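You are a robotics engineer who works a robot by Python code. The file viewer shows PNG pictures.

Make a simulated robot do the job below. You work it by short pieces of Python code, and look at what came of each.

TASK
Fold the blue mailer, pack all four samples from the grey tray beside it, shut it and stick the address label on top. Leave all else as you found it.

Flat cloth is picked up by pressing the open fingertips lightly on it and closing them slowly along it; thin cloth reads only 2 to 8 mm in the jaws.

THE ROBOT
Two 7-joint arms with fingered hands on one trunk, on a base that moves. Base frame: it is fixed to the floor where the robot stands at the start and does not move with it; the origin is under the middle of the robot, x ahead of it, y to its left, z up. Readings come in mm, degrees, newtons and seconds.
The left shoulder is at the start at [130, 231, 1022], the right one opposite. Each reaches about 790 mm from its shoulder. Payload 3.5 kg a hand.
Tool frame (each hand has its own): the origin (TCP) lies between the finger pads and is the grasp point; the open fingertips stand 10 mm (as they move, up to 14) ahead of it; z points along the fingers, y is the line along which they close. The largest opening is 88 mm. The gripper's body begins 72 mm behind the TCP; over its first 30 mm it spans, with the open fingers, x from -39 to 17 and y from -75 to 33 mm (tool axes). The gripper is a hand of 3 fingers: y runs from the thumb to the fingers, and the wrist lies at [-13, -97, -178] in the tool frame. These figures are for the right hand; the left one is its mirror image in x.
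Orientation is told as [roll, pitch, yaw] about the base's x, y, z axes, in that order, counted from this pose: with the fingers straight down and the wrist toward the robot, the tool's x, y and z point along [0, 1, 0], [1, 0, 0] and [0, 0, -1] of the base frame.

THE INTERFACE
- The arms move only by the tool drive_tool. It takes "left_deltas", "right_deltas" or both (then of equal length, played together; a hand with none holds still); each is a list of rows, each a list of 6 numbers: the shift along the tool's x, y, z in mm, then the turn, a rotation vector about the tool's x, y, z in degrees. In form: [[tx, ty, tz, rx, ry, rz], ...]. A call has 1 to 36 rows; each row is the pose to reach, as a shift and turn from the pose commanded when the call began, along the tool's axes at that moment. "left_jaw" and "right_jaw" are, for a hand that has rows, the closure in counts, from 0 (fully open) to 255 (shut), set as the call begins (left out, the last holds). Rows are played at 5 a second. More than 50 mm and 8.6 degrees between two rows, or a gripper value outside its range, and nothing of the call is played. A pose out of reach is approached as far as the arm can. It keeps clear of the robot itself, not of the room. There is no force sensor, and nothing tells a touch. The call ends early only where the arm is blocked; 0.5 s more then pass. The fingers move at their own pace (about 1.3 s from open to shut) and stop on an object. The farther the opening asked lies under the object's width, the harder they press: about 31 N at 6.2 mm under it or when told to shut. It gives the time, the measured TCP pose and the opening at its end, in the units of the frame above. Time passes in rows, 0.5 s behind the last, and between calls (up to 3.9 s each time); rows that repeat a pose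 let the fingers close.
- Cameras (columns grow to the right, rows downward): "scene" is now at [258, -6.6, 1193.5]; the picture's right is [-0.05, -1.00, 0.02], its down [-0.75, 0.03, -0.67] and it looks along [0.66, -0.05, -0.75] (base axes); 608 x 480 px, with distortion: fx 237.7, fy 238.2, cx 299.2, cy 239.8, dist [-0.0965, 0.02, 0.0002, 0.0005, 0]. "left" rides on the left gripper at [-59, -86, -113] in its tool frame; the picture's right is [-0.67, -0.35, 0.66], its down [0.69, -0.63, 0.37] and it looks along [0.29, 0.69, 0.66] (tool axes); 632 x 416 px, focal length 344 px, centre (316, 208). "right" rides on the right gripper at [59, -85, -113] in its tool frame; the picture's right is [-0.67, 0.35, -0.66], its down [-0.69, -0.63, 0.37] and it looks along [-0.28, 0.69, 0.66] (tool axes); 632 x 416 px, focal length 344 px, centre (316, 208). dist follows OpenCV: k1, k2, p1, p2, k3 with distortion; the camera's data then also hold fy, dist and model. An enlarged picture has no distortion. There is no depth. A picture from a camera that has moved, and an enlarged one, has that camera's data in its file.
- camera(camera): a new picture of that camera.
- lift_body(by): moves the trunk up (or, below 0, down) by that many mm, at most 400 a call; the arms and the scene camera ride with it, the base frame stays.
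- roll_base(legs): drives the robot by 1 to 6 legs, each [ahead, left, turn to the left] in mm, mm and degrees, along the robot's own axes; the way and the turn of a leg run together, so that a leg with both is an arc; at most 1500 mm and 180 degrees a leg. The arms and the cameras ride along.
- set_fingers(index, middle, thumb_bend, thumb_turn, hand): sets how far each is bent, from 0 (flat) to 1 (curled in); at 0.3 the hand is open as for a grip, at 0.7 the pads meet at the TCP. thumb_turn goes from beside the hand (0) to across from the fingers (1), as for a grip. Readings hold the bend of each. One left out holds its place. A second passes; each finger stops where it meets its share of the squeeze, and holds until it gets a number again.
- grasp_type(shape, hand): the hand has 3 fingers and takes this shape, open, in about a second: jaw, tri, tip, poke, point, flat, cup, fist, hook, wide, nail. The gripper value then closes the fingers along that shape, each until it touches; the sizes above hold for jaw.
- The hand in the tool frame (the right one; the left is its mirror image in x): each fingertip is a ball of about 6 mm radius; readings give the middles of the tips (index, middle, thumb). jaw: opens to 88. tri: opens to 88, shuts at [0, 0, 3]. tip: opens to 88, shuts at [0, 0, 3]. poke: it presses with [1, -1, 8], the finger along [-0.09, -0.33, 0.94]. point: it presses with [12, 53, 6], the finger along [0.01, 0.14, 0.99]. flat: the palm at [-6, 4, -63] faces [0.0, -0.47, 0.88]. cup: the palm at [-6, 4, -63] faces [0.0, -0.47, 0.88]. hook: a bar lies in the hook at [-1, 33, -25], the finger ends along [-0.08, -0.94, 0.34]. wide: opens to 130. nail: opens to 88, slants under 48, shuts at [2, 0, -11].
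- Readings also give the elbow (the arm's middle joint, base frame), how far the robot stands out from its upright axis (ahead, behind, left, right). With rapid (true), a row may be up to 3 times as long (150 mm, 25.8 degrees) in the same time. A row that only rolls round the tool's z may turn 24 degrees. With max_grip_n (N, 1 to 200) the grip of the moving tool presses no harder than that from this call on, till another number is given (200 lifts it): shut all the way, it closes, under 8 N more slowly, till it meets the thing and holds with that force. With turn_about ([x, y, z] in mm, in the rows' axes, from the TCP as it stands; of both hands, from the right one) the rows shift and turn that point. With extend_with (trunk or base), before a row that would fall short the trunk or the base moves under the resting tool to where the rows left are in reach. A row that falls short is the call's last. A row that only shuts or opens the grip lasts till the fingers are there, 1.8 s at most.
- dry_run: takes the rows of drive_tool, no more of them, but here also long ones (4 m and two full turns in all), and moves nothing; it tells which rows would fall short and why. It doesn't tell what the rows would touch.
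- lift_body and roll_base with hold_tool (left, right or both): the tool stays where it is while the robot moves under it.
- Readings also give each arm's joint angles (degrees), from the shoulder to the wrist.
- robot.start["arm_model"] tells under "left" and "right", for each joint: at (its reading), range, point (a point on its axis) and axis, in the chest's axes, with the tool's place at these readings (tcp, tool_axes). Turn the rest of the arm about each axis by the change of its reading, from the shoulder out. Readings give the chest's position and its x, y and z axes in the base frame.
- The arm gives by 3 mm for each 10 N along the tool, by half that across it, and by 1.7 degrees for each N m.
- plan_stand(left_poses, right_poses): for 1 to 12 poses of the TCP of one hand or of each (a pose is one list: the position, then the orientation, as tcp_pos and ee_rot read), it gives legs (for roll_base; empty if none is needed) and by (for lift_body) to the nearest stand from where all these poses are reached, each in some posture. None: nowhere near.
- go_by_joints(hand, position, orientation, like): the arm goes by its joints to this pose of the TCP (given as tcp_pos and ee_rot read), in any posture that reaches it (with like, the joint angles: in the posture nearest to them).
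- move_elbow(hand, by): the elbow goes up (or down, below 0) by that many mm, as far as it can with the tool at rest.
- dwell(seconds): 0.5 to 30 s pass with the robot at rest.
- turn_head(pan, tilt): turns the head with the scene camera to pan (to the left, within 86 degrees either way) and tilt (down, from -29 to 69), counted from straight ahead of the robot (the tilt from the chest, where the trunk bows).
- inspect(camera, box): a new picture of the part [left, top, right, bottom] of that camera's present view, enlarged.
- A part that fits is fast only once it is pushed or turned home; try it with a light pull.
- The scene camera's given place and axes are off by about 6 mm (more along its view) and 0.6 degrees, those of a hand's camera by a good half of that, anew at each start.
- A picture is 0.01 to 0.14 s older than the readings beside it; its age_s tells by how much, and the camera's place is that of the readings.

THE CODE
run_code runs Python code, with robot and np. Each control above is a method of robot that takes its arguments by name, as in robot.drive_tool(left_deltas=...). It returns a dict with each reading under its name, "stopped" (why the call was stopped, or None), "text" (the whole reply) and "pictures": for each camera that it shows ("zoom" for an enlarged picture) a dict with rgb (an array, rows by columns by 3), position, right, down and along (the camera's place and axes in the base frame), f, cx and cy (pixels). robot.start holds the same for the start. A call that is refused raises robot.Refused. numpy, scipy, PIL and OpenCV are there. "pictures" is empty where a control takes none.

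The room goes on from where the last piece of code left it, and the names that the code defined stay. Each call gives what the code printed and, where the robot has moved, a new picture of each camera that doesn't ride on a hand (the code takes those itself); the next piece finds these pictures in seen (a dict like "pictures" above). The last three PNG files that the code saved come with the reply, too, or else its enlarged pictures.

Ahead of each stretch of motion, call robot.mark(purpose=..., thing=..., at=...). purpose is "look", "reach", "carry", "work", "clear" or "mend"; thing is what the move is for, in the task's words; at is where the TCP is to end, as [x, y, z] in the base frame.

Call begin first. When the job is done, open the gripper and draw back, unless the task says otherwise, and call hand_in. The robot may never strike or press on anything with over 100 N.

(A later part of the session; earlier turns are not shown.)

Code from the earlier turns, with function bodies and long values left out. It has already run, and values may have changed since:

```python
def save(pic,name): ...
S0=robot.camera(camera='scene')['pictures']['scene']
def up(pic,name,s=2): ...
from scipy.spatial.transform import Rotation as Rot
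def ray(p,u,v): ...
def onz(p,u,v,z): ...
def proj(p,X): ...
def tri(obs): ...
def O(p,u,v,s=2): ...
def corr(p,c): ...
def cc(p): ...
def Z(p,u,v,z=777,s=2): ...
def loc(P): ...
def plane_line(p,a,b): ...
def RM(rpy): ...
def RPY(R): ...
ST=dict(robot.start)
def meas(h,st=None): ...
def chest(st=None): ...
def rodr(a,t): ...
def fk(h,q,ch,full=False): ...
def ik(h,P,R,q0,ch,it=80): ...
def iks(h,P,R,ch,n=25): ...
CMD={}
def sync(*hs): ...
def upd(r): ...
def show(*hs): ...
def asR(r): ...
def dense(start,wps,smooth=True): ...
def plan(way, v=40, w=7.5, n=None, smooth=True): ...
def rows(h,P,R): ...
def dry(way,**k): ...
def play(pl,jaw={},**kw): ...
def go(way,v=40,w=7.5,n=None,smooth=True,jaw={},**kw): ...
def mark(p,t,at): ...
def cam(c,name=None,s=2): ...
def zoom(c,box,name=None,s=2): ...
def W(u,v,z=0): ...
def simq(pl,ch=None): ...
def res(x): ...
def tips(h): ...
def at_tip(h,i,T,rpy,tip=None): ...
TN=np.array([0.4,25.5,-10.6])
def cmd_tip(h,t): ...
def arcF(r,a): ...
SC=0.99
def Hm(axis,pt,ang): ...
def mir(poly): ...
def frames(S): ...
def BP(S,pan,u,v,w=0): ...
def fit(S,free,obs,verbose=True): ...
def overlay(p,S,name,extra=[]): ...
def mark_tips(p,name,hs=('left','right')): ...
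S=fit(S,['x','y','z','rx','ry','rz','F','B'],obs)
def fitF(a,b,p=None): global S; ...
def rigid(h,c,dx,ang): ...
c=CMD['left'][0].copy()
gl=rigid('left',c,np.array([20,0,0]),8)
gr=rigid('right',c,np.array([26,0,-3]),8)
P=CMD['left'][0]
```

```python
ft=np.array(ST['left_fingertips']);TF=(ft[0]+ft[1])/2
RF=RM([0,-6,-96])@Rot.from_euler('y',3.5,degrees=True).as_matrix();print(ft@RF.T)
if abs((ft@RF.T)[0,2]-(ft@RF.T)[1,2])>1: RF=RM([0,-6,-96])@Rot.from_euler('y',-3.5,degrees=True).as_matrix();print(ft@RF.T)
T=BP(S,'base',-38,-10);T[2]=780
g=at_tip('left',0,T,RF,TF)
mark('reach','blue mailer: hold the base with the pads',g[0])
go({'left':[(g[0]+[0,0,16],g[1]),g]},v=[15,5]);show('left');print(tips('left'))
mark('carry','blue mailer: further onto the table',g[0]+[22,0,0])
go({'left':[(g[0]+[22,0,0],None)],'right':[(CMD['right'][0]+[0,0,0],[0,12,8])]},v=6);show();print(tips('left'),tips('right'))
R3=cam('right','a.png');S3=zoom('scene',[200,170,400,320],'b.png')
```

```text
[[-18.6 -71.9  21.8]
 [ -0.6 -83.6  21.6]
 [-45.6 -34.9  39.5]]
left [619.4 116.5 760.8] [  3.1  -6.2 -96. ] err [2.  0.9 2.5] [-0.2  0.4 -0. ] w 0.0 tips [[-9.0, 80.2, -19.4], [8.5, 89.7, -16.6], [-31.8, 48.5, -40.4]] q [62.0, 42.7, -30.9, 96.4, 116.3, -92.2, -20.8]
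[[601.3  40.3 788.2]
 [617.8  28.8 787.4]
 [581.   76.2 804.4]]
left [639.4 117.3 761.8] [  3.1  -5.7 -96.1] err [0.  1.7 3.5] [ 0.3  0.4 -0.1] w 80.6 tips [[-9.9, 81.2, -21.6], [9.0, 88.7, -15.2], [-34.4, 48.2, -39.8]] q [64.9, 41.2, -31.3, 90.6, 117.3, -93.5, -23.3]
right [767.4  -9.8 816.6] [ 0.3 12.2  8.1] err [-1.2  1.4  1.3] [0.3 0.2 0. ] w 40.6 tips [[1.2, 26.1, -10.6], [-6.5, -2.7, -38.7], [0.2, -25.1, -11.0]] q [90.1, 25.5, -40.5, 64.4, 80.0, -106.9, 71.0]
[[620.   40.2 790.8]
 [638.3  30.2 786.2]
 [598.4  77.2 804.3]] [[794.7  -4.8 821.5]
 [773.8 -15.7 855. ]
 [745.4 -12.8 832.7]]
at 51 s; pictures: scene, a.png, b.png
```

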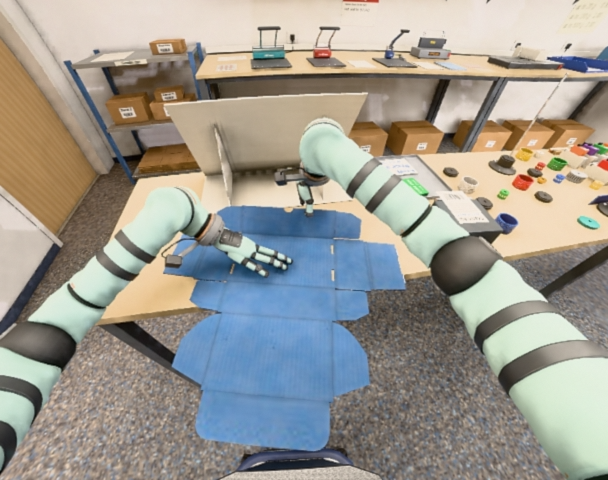

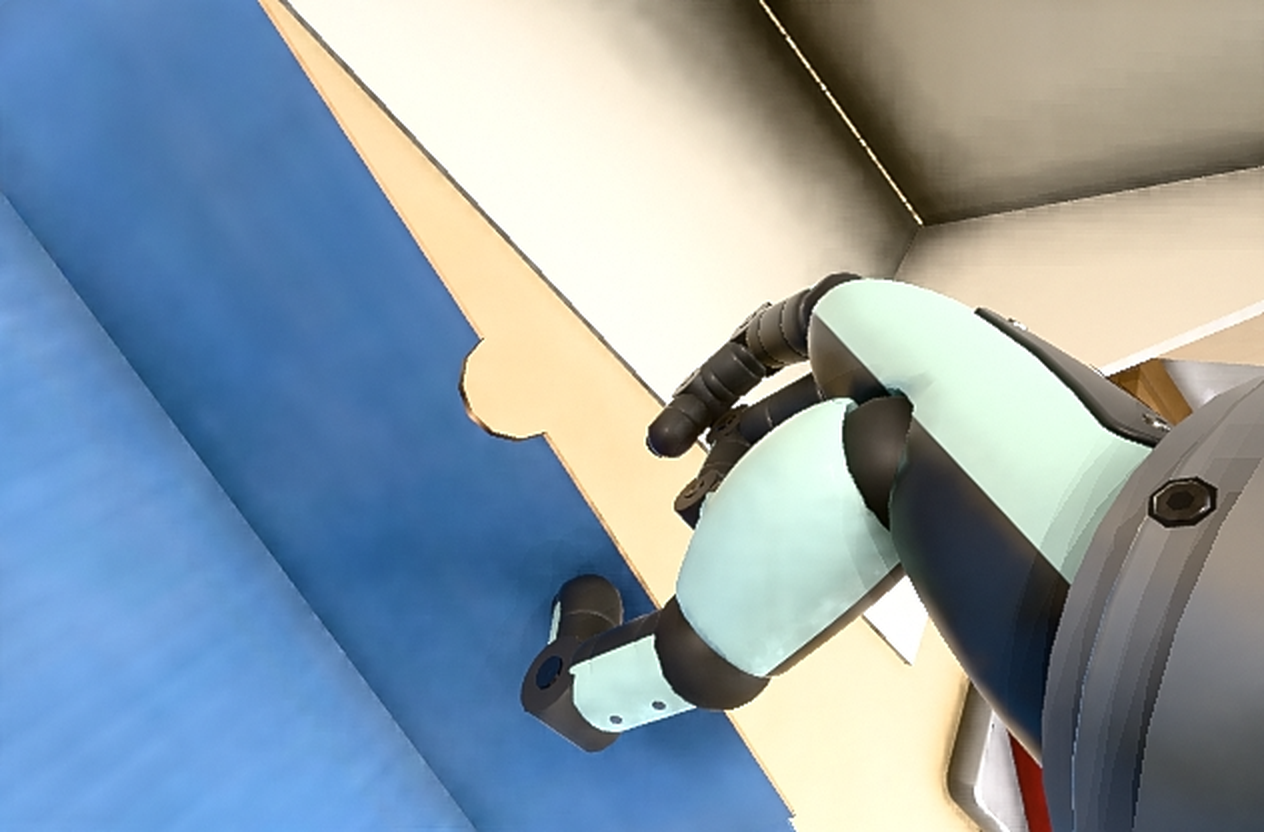

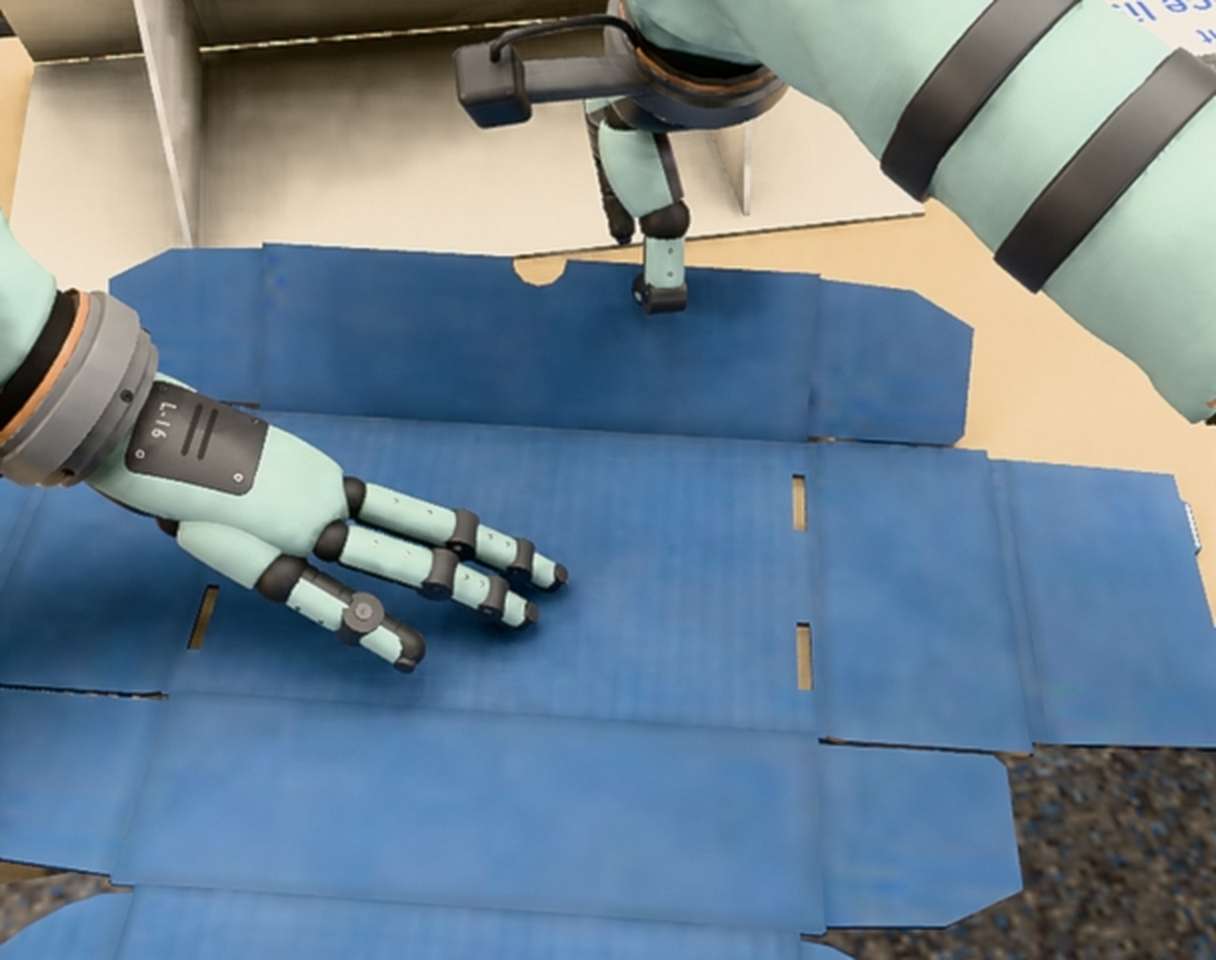

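```python
CMD['left']=(CMD['left'][0]+[2,1,2.5],CMD['left'][1])
P=CMD['left'][0]
mark('reach','blue mailer: hold the base with the pads',P+[-18,2,-9])
go({'left':[(P+[-4,0,4],None),(P+[-16,2,3],None),(P+[-18,2,-9],None)]},v=[5,10,4]);show('left');print(tips('left'),ST['left_bend'])
P=CMD['left'][0]
mark('carry','blue mailer: further onto the table',P+[20,0,0])
go({'left':[(P+[20,0,0],None)]},v=6);show();print(tips('left'),tips('right'))
R3=cam('right','a.png');S3=zoom('scene',[200,170,400,320],'b.png')
```

```text
left [623.8 118.2 754.2] [  3.2  -7.2 -95.7] err [ 0.4 -0.4  2.4] [-1.2  0.4  0.3] w 0.1 tips [[-10.0, 83.5, -24.4], [10.5, 94.1, -20.8], [-34.4, 48.2, -39.8]] q [61.5, 42.1, -30.7, 94.7, 116.1, -91.3, -23.1]
[[604.6  39.9 788.3]
 [624.1  27.  787.2]
 [583.1  79.  797.8]] [0.0, 0.0, 0.32, 0.0]
left [642.  116.  755.8] [  3.4  -7.4 -96.5] err [-1.4 -2.6  4. ] [-1.4  0.3 -0.5] w 0.1 tips [[-10.5, 80.7, -21.2], [5.0, 91.2, -18.5], [-34.4, 48.2, -39.8]] q [64.0, 40.4, -30.7, 88.8, 117.8, -92.6, -26.4]
right [765.5 -10.6 815.9] [ 0.3 12.2  8.1] err [-3.1  0.6  0.6] [0.3 0.2 0. ] w 40.6 tips [[1.2, 26.1, -10.6], [-6.5, -2.7, -38.7], [0.2, -25.1, -11.0]] q [90.1, 25.5, -40.5, 64.3, 80.0, -106.8, 70.9]
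[[621.6  40.4 786.6]
 [635.9  28.1 786.2]
 [600.7  77.5 799.4]] [[792.8  -5.6 820.8]
 [771.9 -16.5 854.3]
 [743.5 -13.6 832. ]]
at 54 s; pictures: scene, a.png, b.png
```

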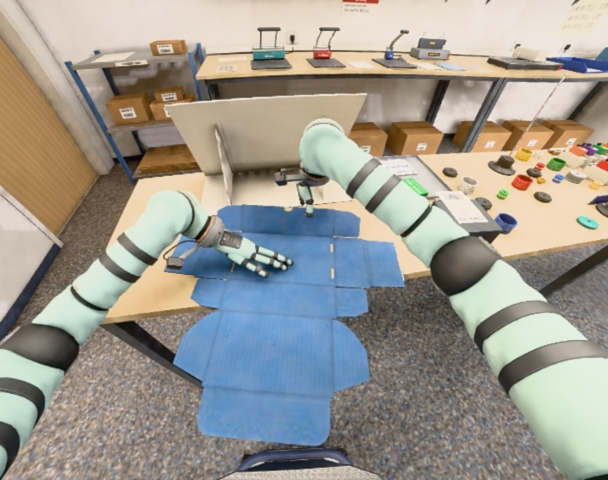

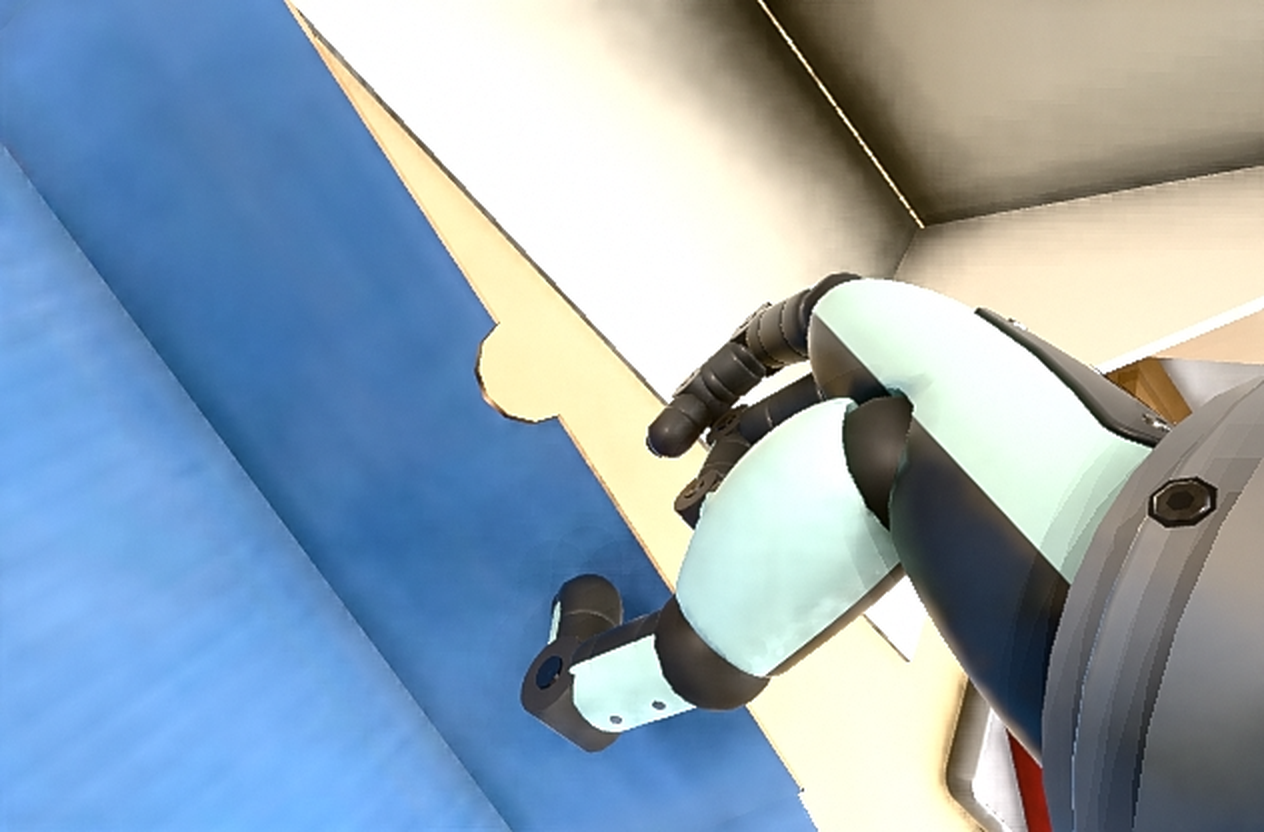

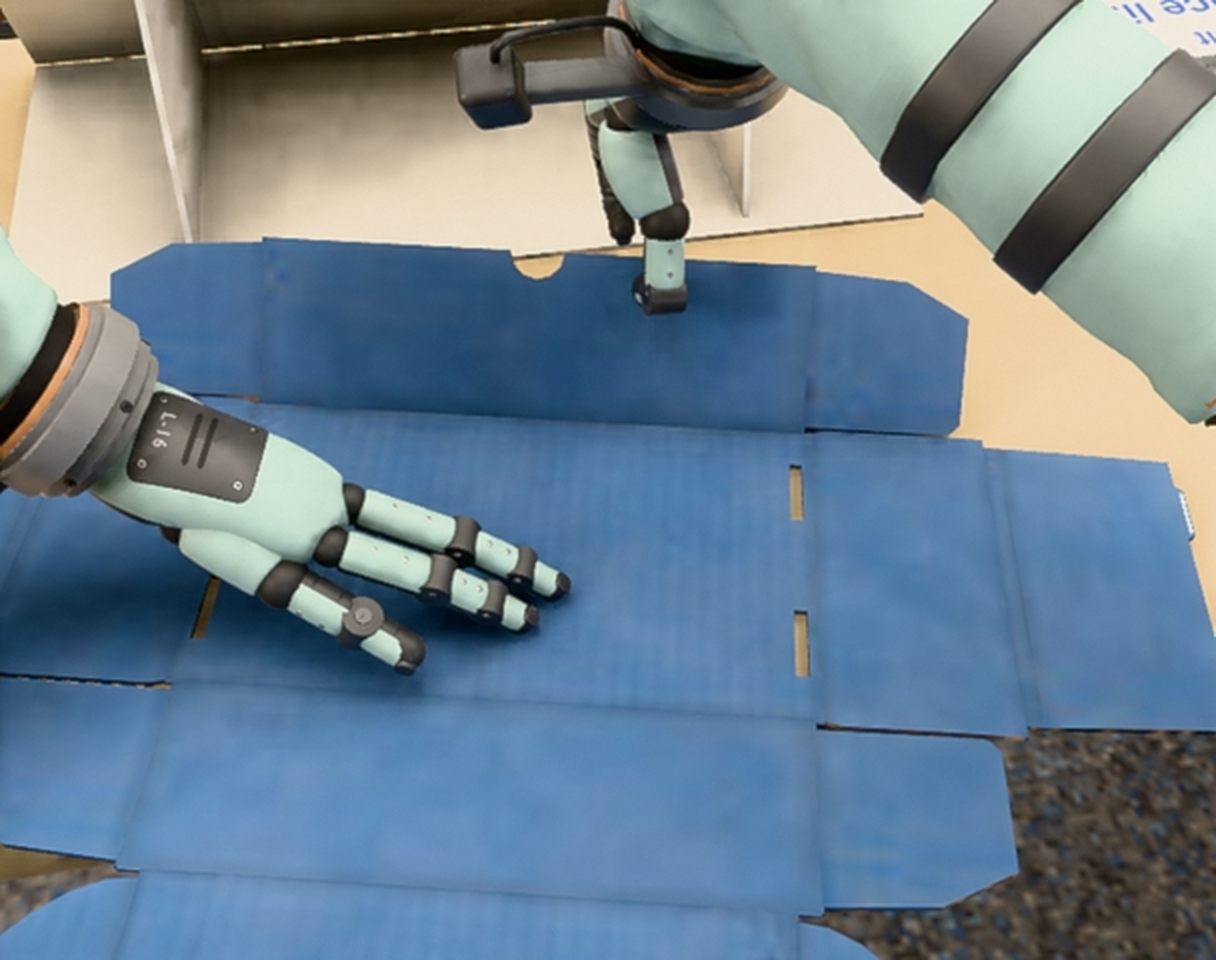

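```python
S['F']=50
obs=[(('F',134.8,11),S3,510,251),(('F',134.8,-11),S3,564,254),(('F',134.8,11),R3,498,323),(('F',134.8,-11),R3,559,416),(('F',134.8,111),S3,263,238),(('F',134.8,-111),S3,816,267),
(('oR',68,-183),S3,981,440),(('oR',-68,-183),S3,1027,735),(('BeR',-117,-173.3),S3,1018,870),(('base',-49.2,109.7),S3,191,637),(('base',-49.2,-109.7),S3,811,677),(('base',49.2,-109.7),S3,801,465),(('B',-136.3,-111),S3,823,914),(('B',-136.3,111),S3,116,868)]
S=fit(S,['x','y','z','rx','ry','rz','F'],obs)
def arcP(S,pan,v,r,a):
    # point at radius r, angle a about the crease of a wall on the base
    sg=1 if pan=='F' else -1
    return BP(S,'base',sg*(66.5+r*np.cos(np.radians(a))/SC),v,r*np.sin(np.radians(a))/SC)
wp=[at_tip('right',0,arcP(S,'F',-58,r,a),[0,p,4],TN) for r,a,p in ((62,40,12),(60,60,9),(58,80,6),(57,100,4),(57,120,4),(57,135,6),(57,150,9),(58,162,12))]
Tl=cmd_tip('left',[0,87,-20]);gl=rigid('left',Tl,np.array([-3,0,-2]),10)
print(wp[-1][0],gl[0])
mark('work','blue mailer: break the far crease flat',wp[-1][0])
go({'right':wp,'left':[gl]*8},v=[14,10,10,10,10,8,7,5],w=4);show();print(tips('right'))
R3=cam('right','a.png');S3=zoom('scene',[170,170,400,340],'b.png');L3=cam('left','c.png')
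```

```text
{'x': 655.8, 'y': 42.4, 'z': 781.2, 'rz': -6.5, 'ry': 0.1, 'rx': -0.3, 'F': 48.9, 'B': 0.4} res [2. 2. 1. 2. 3. 3. 1. 1. 1. 2. 2. 1. 1. 1.]
[632.9 -18.1 794.3] [625.6 119.1 749.8]
left [623.2 117.9 756.7] [  4.   -8.5 -87.1] err [-2.4 -1.2  6.9] [-2.5 -0.6 -1. ] w 0.1 tips [[-12.5, 80.3, -18.7], [7.6, 87.9, -16.8], [-34.4, 48.2, -39.8]] q [58.3, 43.2, -29.4, 99.4, 108.4, -84.6, -16.8]
right [637.9 -19.2 808.3] [0.5 9.6 3. ] err [ 5.  -1.1 14. ] [ 0.6 -2.4 -1.1] w 43.5 tips [[0.4, 27.8, -13.6], [-6.6, -2.7, -40.4], [0.2, -25.1, -11.0]] q [79.3, 37.1, -45.3, 105.7, 90.9, -125.6, 109.3]
[[667.5 -17.4 817.1]
 [642.3 -25.9 848.5]
 [615.  -20.3 823.3]]
at 58 s; pictures: scene, a.png, b.png, c.png
```

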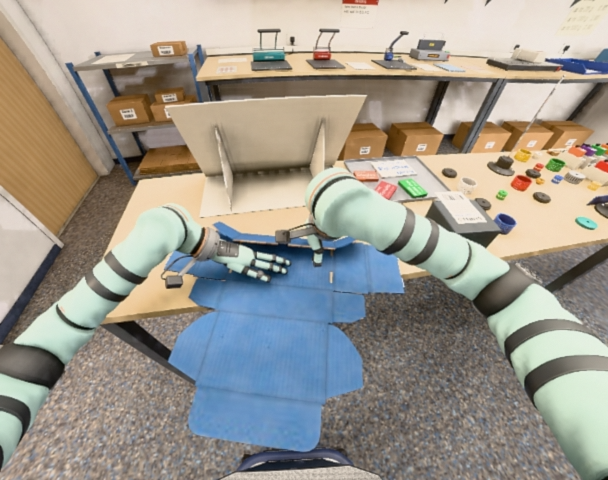

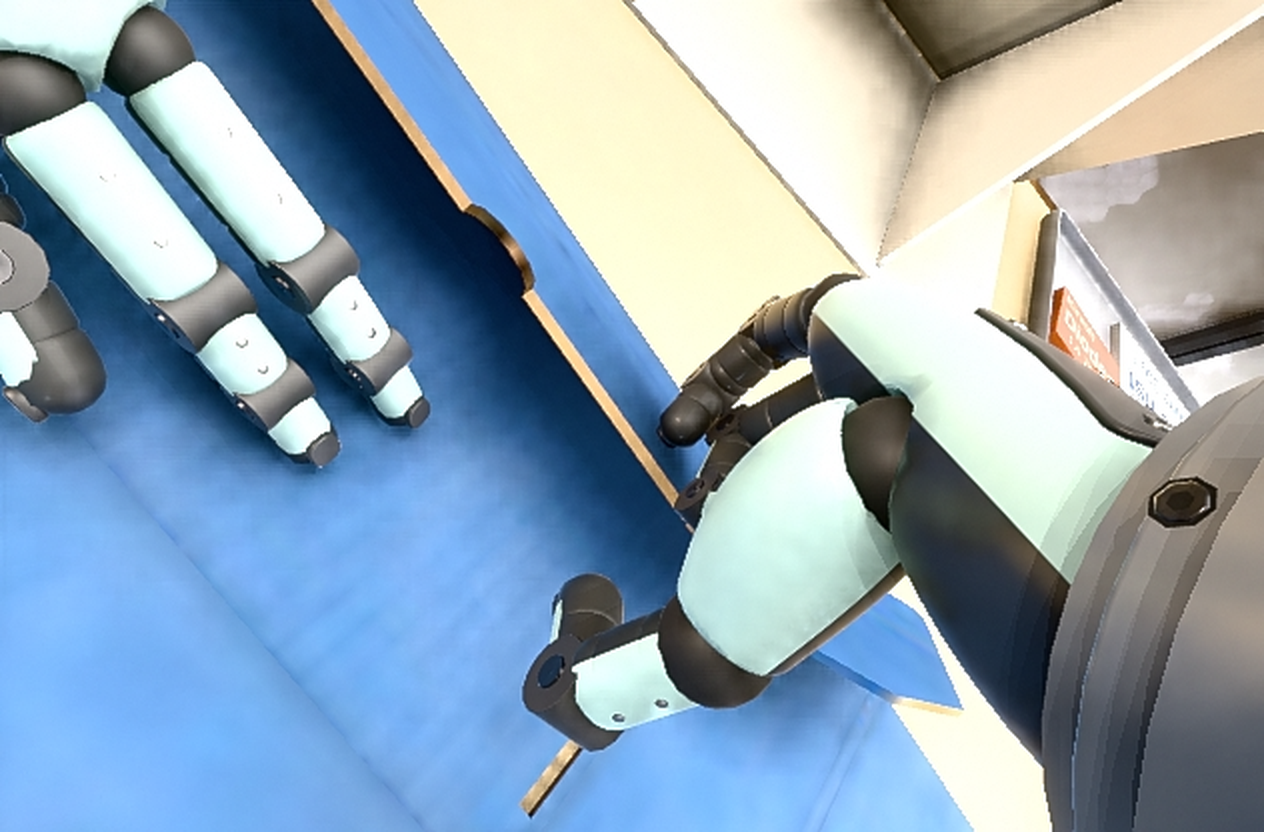

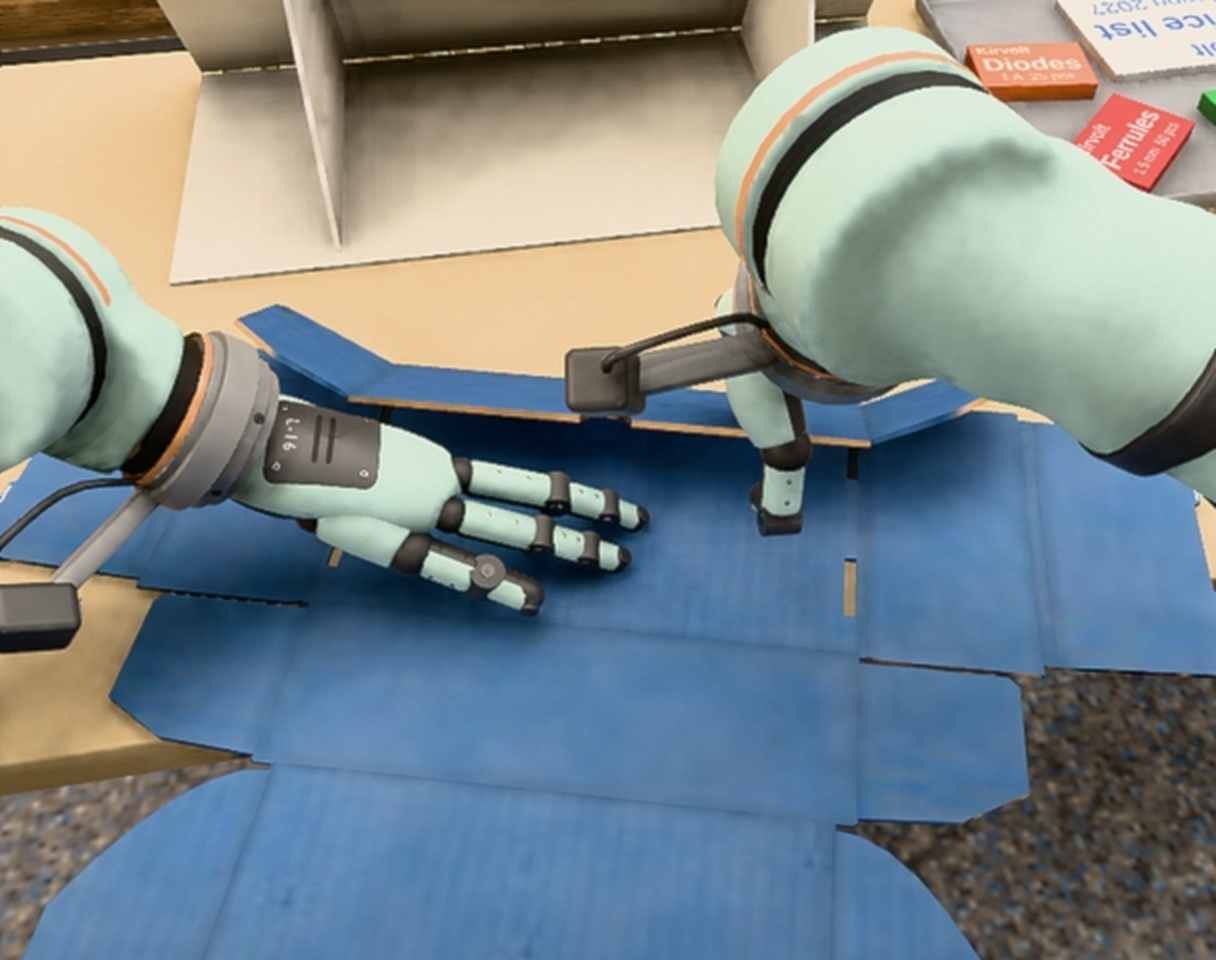

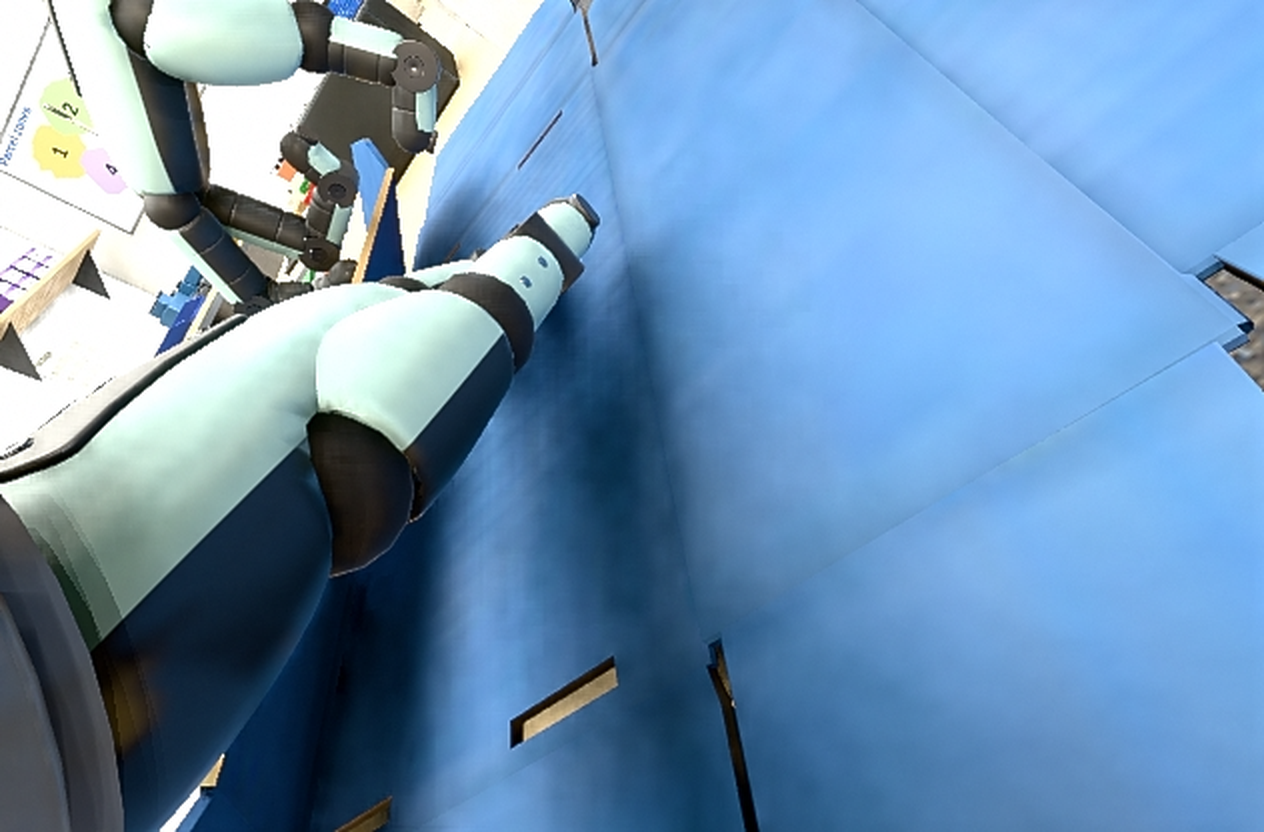

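```python
S.update(F=142,FeL=-25,FeR=-25,rz=-9)
obs=[(('F',134.8,11),S3,580,420),(('F',134.8,-11),S3,630,426),(('F',134.8,11),R3,462,211),(('F',134.8,-11),R3,522,296),(('F',134.8,111),S3,348,401),(('F',134.8,-111),S3,870,447),(('FeL',117,173.3),S3,236,323),(('FeR',117,-173.3),R3,962,713),
(('oR',-68,-183),S3,1043,672),(('BeR',-117,-173.3),S3,1029,795),(('BeL',-117,173.3),S3,109,695),(('base',-49.2,-109.7),S3,856,616),(('B',-136.3,-111),S3,858,824),(('B',-136.3,111),S3,251,760),(('base',-49.2,109.7),L3,618,684)]
S=fit(S,['x','y','z','rx','ry','rz','F','FeL','FeR','B'],obs);S_max=dict(S)
wp=[at_tip('right',0,arcP(S,'F',-58,r,a),[0,p,4],TN) for r,a,p in ((59,135,8),(60,115,5),(60,90,5),(61,70,8),(63,52,10),(66,42,12))]
mark('clear','blue mailer: let the far wall come back',wp[-1][0])
go({'right':wp},v=12);show();print(tips('right'))
R3=cam('right','a.png');S3=zoom('scene',[170,170,400,340],'b.png')
```

```text
{'x': 648.9, 'y': 44.7, 'z': 780.8, 'rz': -8.6, 'ry': 1.3, 'rx': -0.4, 'F': 146.1, 'B': -0.4, 'FeL': -25.4, 'FeR': -25.4} res [2. 1. 5. 4. 2. 2. 0. 0. 2. 5. 3. 1. 1. 2. 3.]
left [623.5 116.7 757. ] [  4.   -8.1 -86.9] err [-2.1 -2.4  7.2] [-2.1 -0.6 -0.8] w 80.6 tips [[-10.6, 80.4, -19.7], [9.5, 89.5, -16.3], [-34.4, 48.2, -39.8]] q [58.6, 43.3, -29.6, 99.7, 108.0, -84.7, -16.1]
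right [726.2 -31.9 821.9] [ 0.3 11.8  3.8] err [-1.7 -0.5  4.3] [ 0.3 -0.2 -0.3] w 39.7 tips [[0.9, 26.6, -10.4], [-8.4, -3.2, -39.8], [0.2, -25.1, -11.0]] q [84.8, 31.9, -40.2, 81.1, 85.1, -116.4, 86.0]
[[754.2 -29.2 826.6]
 [731.8 -40.2 861.5]
 [703.9 -33.2 837.8]]
at 61 s; pictures: scene, a.png, b.png
```

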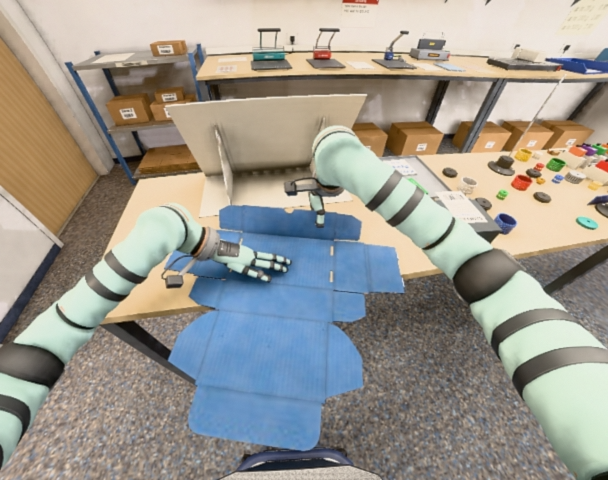

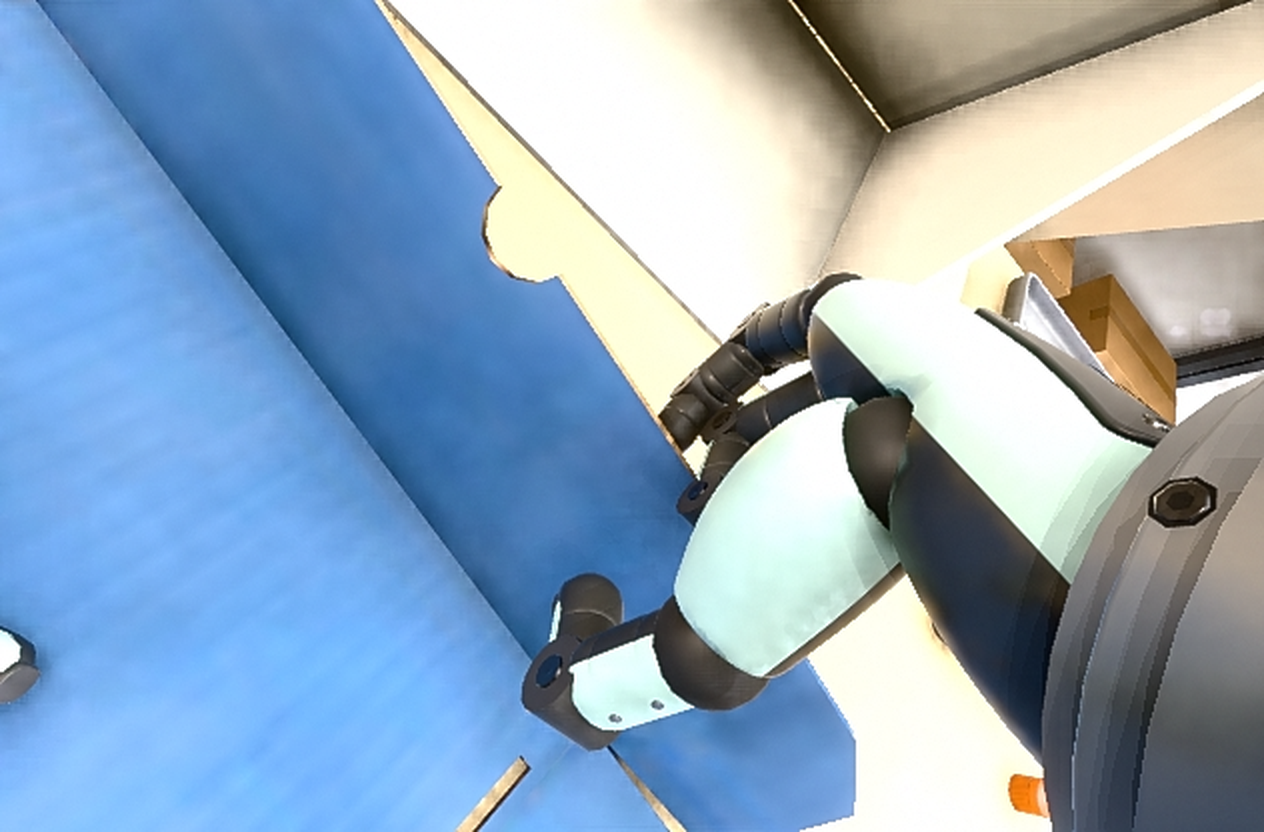

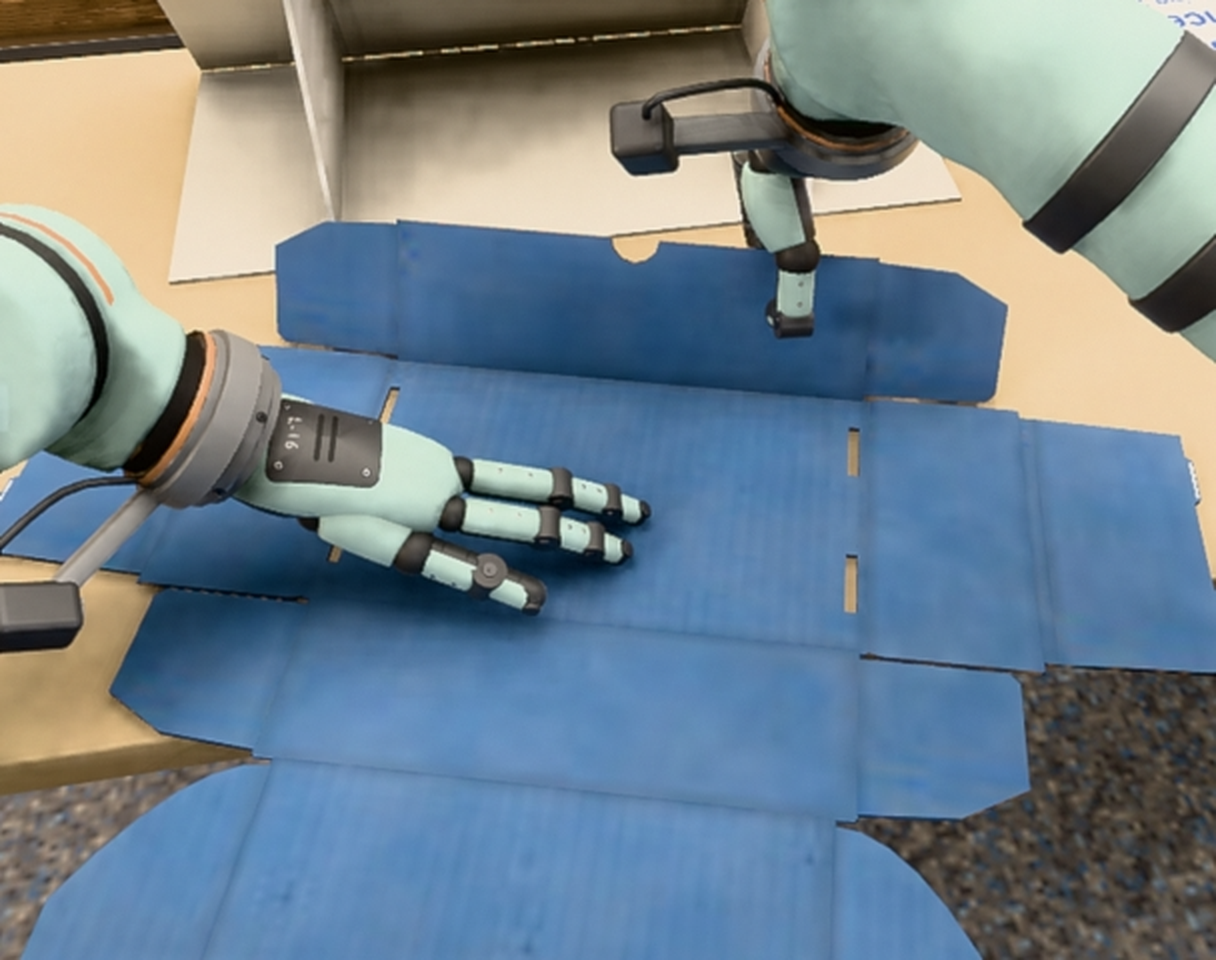

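```python
S.update(F=55,FeL=0,FeR=0)
obs=[(('F',134.8,11),S3,611,237),(('F',134.8,-11),S3,660,241),(('F',134.8,11),R3,501,187),(('F',134.8,-11),R3,558,277),(('F',134.8,111),S3,398,220),(('F',134.8,-111),S3,878,259),(('FeL',117,173.3),S3,275,246),(('FeR',117,-173.3),R3,855,743),(('FeR',117,-173.3),S3,1007,305),
(('oR',-68,-183),S3,1044,668),(('oR',68,-183),S3,1018,411),(('oL',68,183),S3,260,346),(('BeR',-117,-173.3),S3,1029,790),(('BeL',-117,173.3),S3,110,691),(('base',-49.2,-109.7),S3,857,612),(('B',-136.3,-111),S3,858,820),(('B',-136.3,111),S3,251,755)]
S=fit(S,['x','y','z','rx','ry','rz','F','FeL','FeR','B'],obs)
Fm=frames(S);print(np.linalg.inv(Fm['F'])@np.r_[tips('right')[0],1])
za=zoom('right',[300,180,400,280],'a.png')
```

```text
{'x': 651.7, 'y': 43.5, 'z': 781.7, 'rz': -9.2, 'ry': 0.4, 'rx': -0.7, 'F': 61.0, 'B': -0.8, 'FeL': -5.0, 'FeR': -26.3} res [ 1.  1.  2.  2.  1.  2.  0.  6. 21.  3.  2.  3.  2.  3.  1.  2.  2.]
[129.2 -56.5 -19.2   1. ]
at 61 s; pictures: a.png
```

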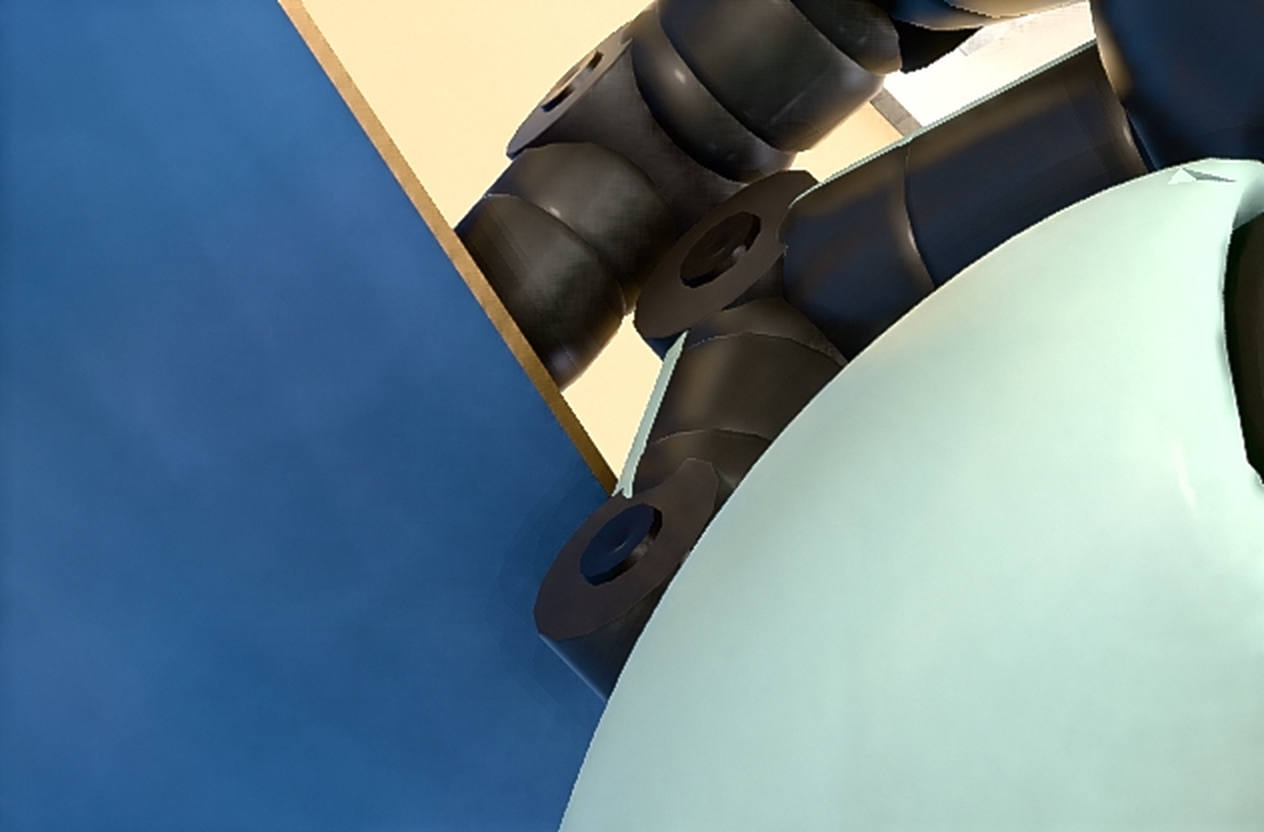

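```python
S.update(FeR=-5,rx=0,ry=0,z=781,B=0)
def BD(S,d,pan='base'): return frames(S)[pan][:3,:3]@np.array(d,float)/SC
def Ryz(y,z):
    z=np.array(z,float);z/=np.linalg.norm(z);y=np.array(y,float);y-=z*(y@z);y/=np.linalg.norm(y);return np.c_[np.cross(y,z),y,z]
def cs(a): return np.cos(np.radians(a)),np.sin(np.radians(a))
TH=np.array([0,-29,3.])
def forkB(S,a,el,v=-113,r=115):
    c,s=cs(el);R=Ryz(BD(S,[c,0,s]),BD(S,[0,1,0]))
    return at_tip('right',2,arcP(S,'B',v,r,a),R,TH)
P=CMD['right'][0]
appr=[(P+[0,-8,55],[0,5,4]),([560,-190,880],[45,-15,0]),forkB(S,-9,55,v=-185),forkB(S,-9,55)]
arc=[forkB(S,a,55-65*(a+9)/129) for a in (10,30,50,70,90,105,120)]
print(RPY(appr[2][1]),appr[2][0],RPY(arc[-1][1]),arc[-1][0])
dry({'right':appr+arc})
simq(plan({'right':appr+arc}))
for n,(u,v) in {'disp top NL':(843,424),'disp top NR':(938,416)}.items():
    o,d=ray(*O(cc(S0),u,v));print(n,o+d*(657-o[0])/d[0])
```

```text
[ 90.  -55.   -9.2] [ 461.3 -114.2  786.8] [90.  10.  -9.2] [653.4 -73.1 875.6]
26 rows: every row is in reach
right fingertips at the last pose, as now bent (base frame): [[675.0, -88.0, 873.0], [641.0, -111.0, 869.0], [625.0, -79.0, 882.0]]
right 0 [  87.2   33.9  -39.    84.1   85.5 -118.    87.3] 0.0 [ 492.5 -263.4  941. ]
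right 4 [ 53.9  54.8 -13.1 120.2  83.6 -93.2  82.8] 0.0 [ 379.2 -409.1  873.7]
right 8 [ 11.1  42.3  21.2 136.3  92.4 -64.5  50.7] 0.0 [ 191.8 -412.8  777.4]
right 12 [ -2.8  11.4  18.3 126.5 129.4 -66.2 -12.7] 0.0 [  96.5 -274.1  715.7]
right 16 [  0.5  -6.    6.4 113.8 138.7 -78.4 -34.6] 0.0 [ 113.4 -177.1  704.3]
right 20 [  7.    3.7   2.1 133.4  96.8 -50.   19.9] 0.0 [ 148.6 -224.1  697.4]
right 24 [ 29.   12.1   7.2 122.4  76.3 -63.4  77.3] 0.0 [ 273.2 -256.3  711.1]
right 25 [ 32.5  13.7   7.5 116.4  76.8 -66.1  83.5] 0.0 [ 292.7 -261.2  718.2]
disp top NL [ 657.  -320.2  836.5]
disp top NR [ 657.  -440.   848.2]
at 61 s; pictures: scene
```

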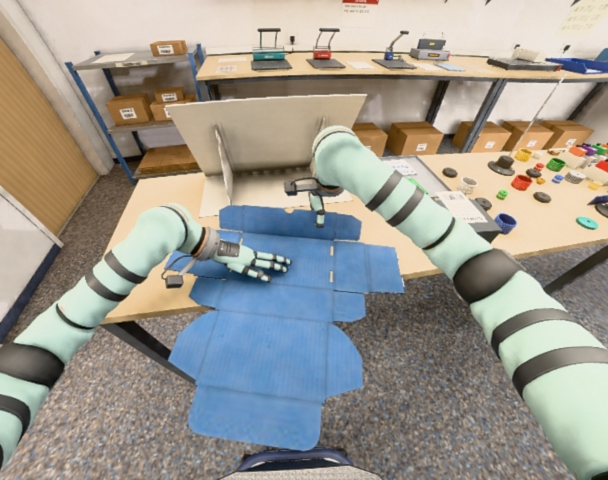

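```python
TF=np.array([0,85,-18.])
RF=RM([3,-4,-109]);print(np.array([[-9,80,-19],[8.5,89.7,-16.6]])@RF.T)
T=BP(S,'base',12,-30);T[2]=786
g=at_tip('left',0,T,RF,TF);PL,RL=CMD['left']
print(cmd_tip('left',TF))
mark('reach','blue mailer: hold the middle of the base',g[0]+[0,0,-12])
go({'left':[(PL+[0,0,10],None),g,(g[0]+[0,0,-12],None)],'right':[(P+[2,0,10],None),(P+[0,-8,60],[0,5,4]),(P+[-30,-40,75],[8,2,4])]},v=[8,18,8])
upd(robot.grasp_type(shape='jaw',hand='right'))
mark('reach','blue mailer: lid edge by the near wall',appr[2][0])
go({'right':appr[1:3]},jaw={'right':125});show();print(tips('left'),tips('right'),ST['right_elbow'])
R3=cam('right','a.png');S3=zoom('scene',[150,170,450,420],'b.png')
```

```text
[[-35.  -71.   24. ]
 [-21.5 -86.   23.2]]
[630.3  36.5 776.5]
left [687.1  89.5 758.1] [   3.5   -7.  -109. ] err [ 0.3 -1.5  8. ] [-3.   0.5  0. ] w 80.7 tips [[-10.1, 80.2, -19.9], [8.8, 90.5, -17.5], [-34.4, 48.2, -39.8]] q [76.9, 30.8, -34.1, 62.8, 126.6, -103.9, -41.6]
right [ 458.5 -114.9  790.6] [ 90.9 -55.  -10. ] err [-2.8 -0.7  3.8] [ 0.5 -0.1 -0.1] w 44.9 tips [[5.2, 28.4, 2.8], [-9.0, 29.1, 2.7], [0.3, -29.1, 2.1]] q [-1.7, 2.3, 12.7, 114.7, 150.2, -81.4, -31.9]
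[[651.3  20.1 787. ]
 [665.9   4.1 787. ]
 [638.3  60.6 801.3]] [[ 470.8 -114.3  816.9]
 [ 482.7 -116.3  809.3]
 [ 442.2 -109.9  767. ]] [104.5, -225.2, 708.5]
at 68 s; pictures: scene, a.png, b.png
```

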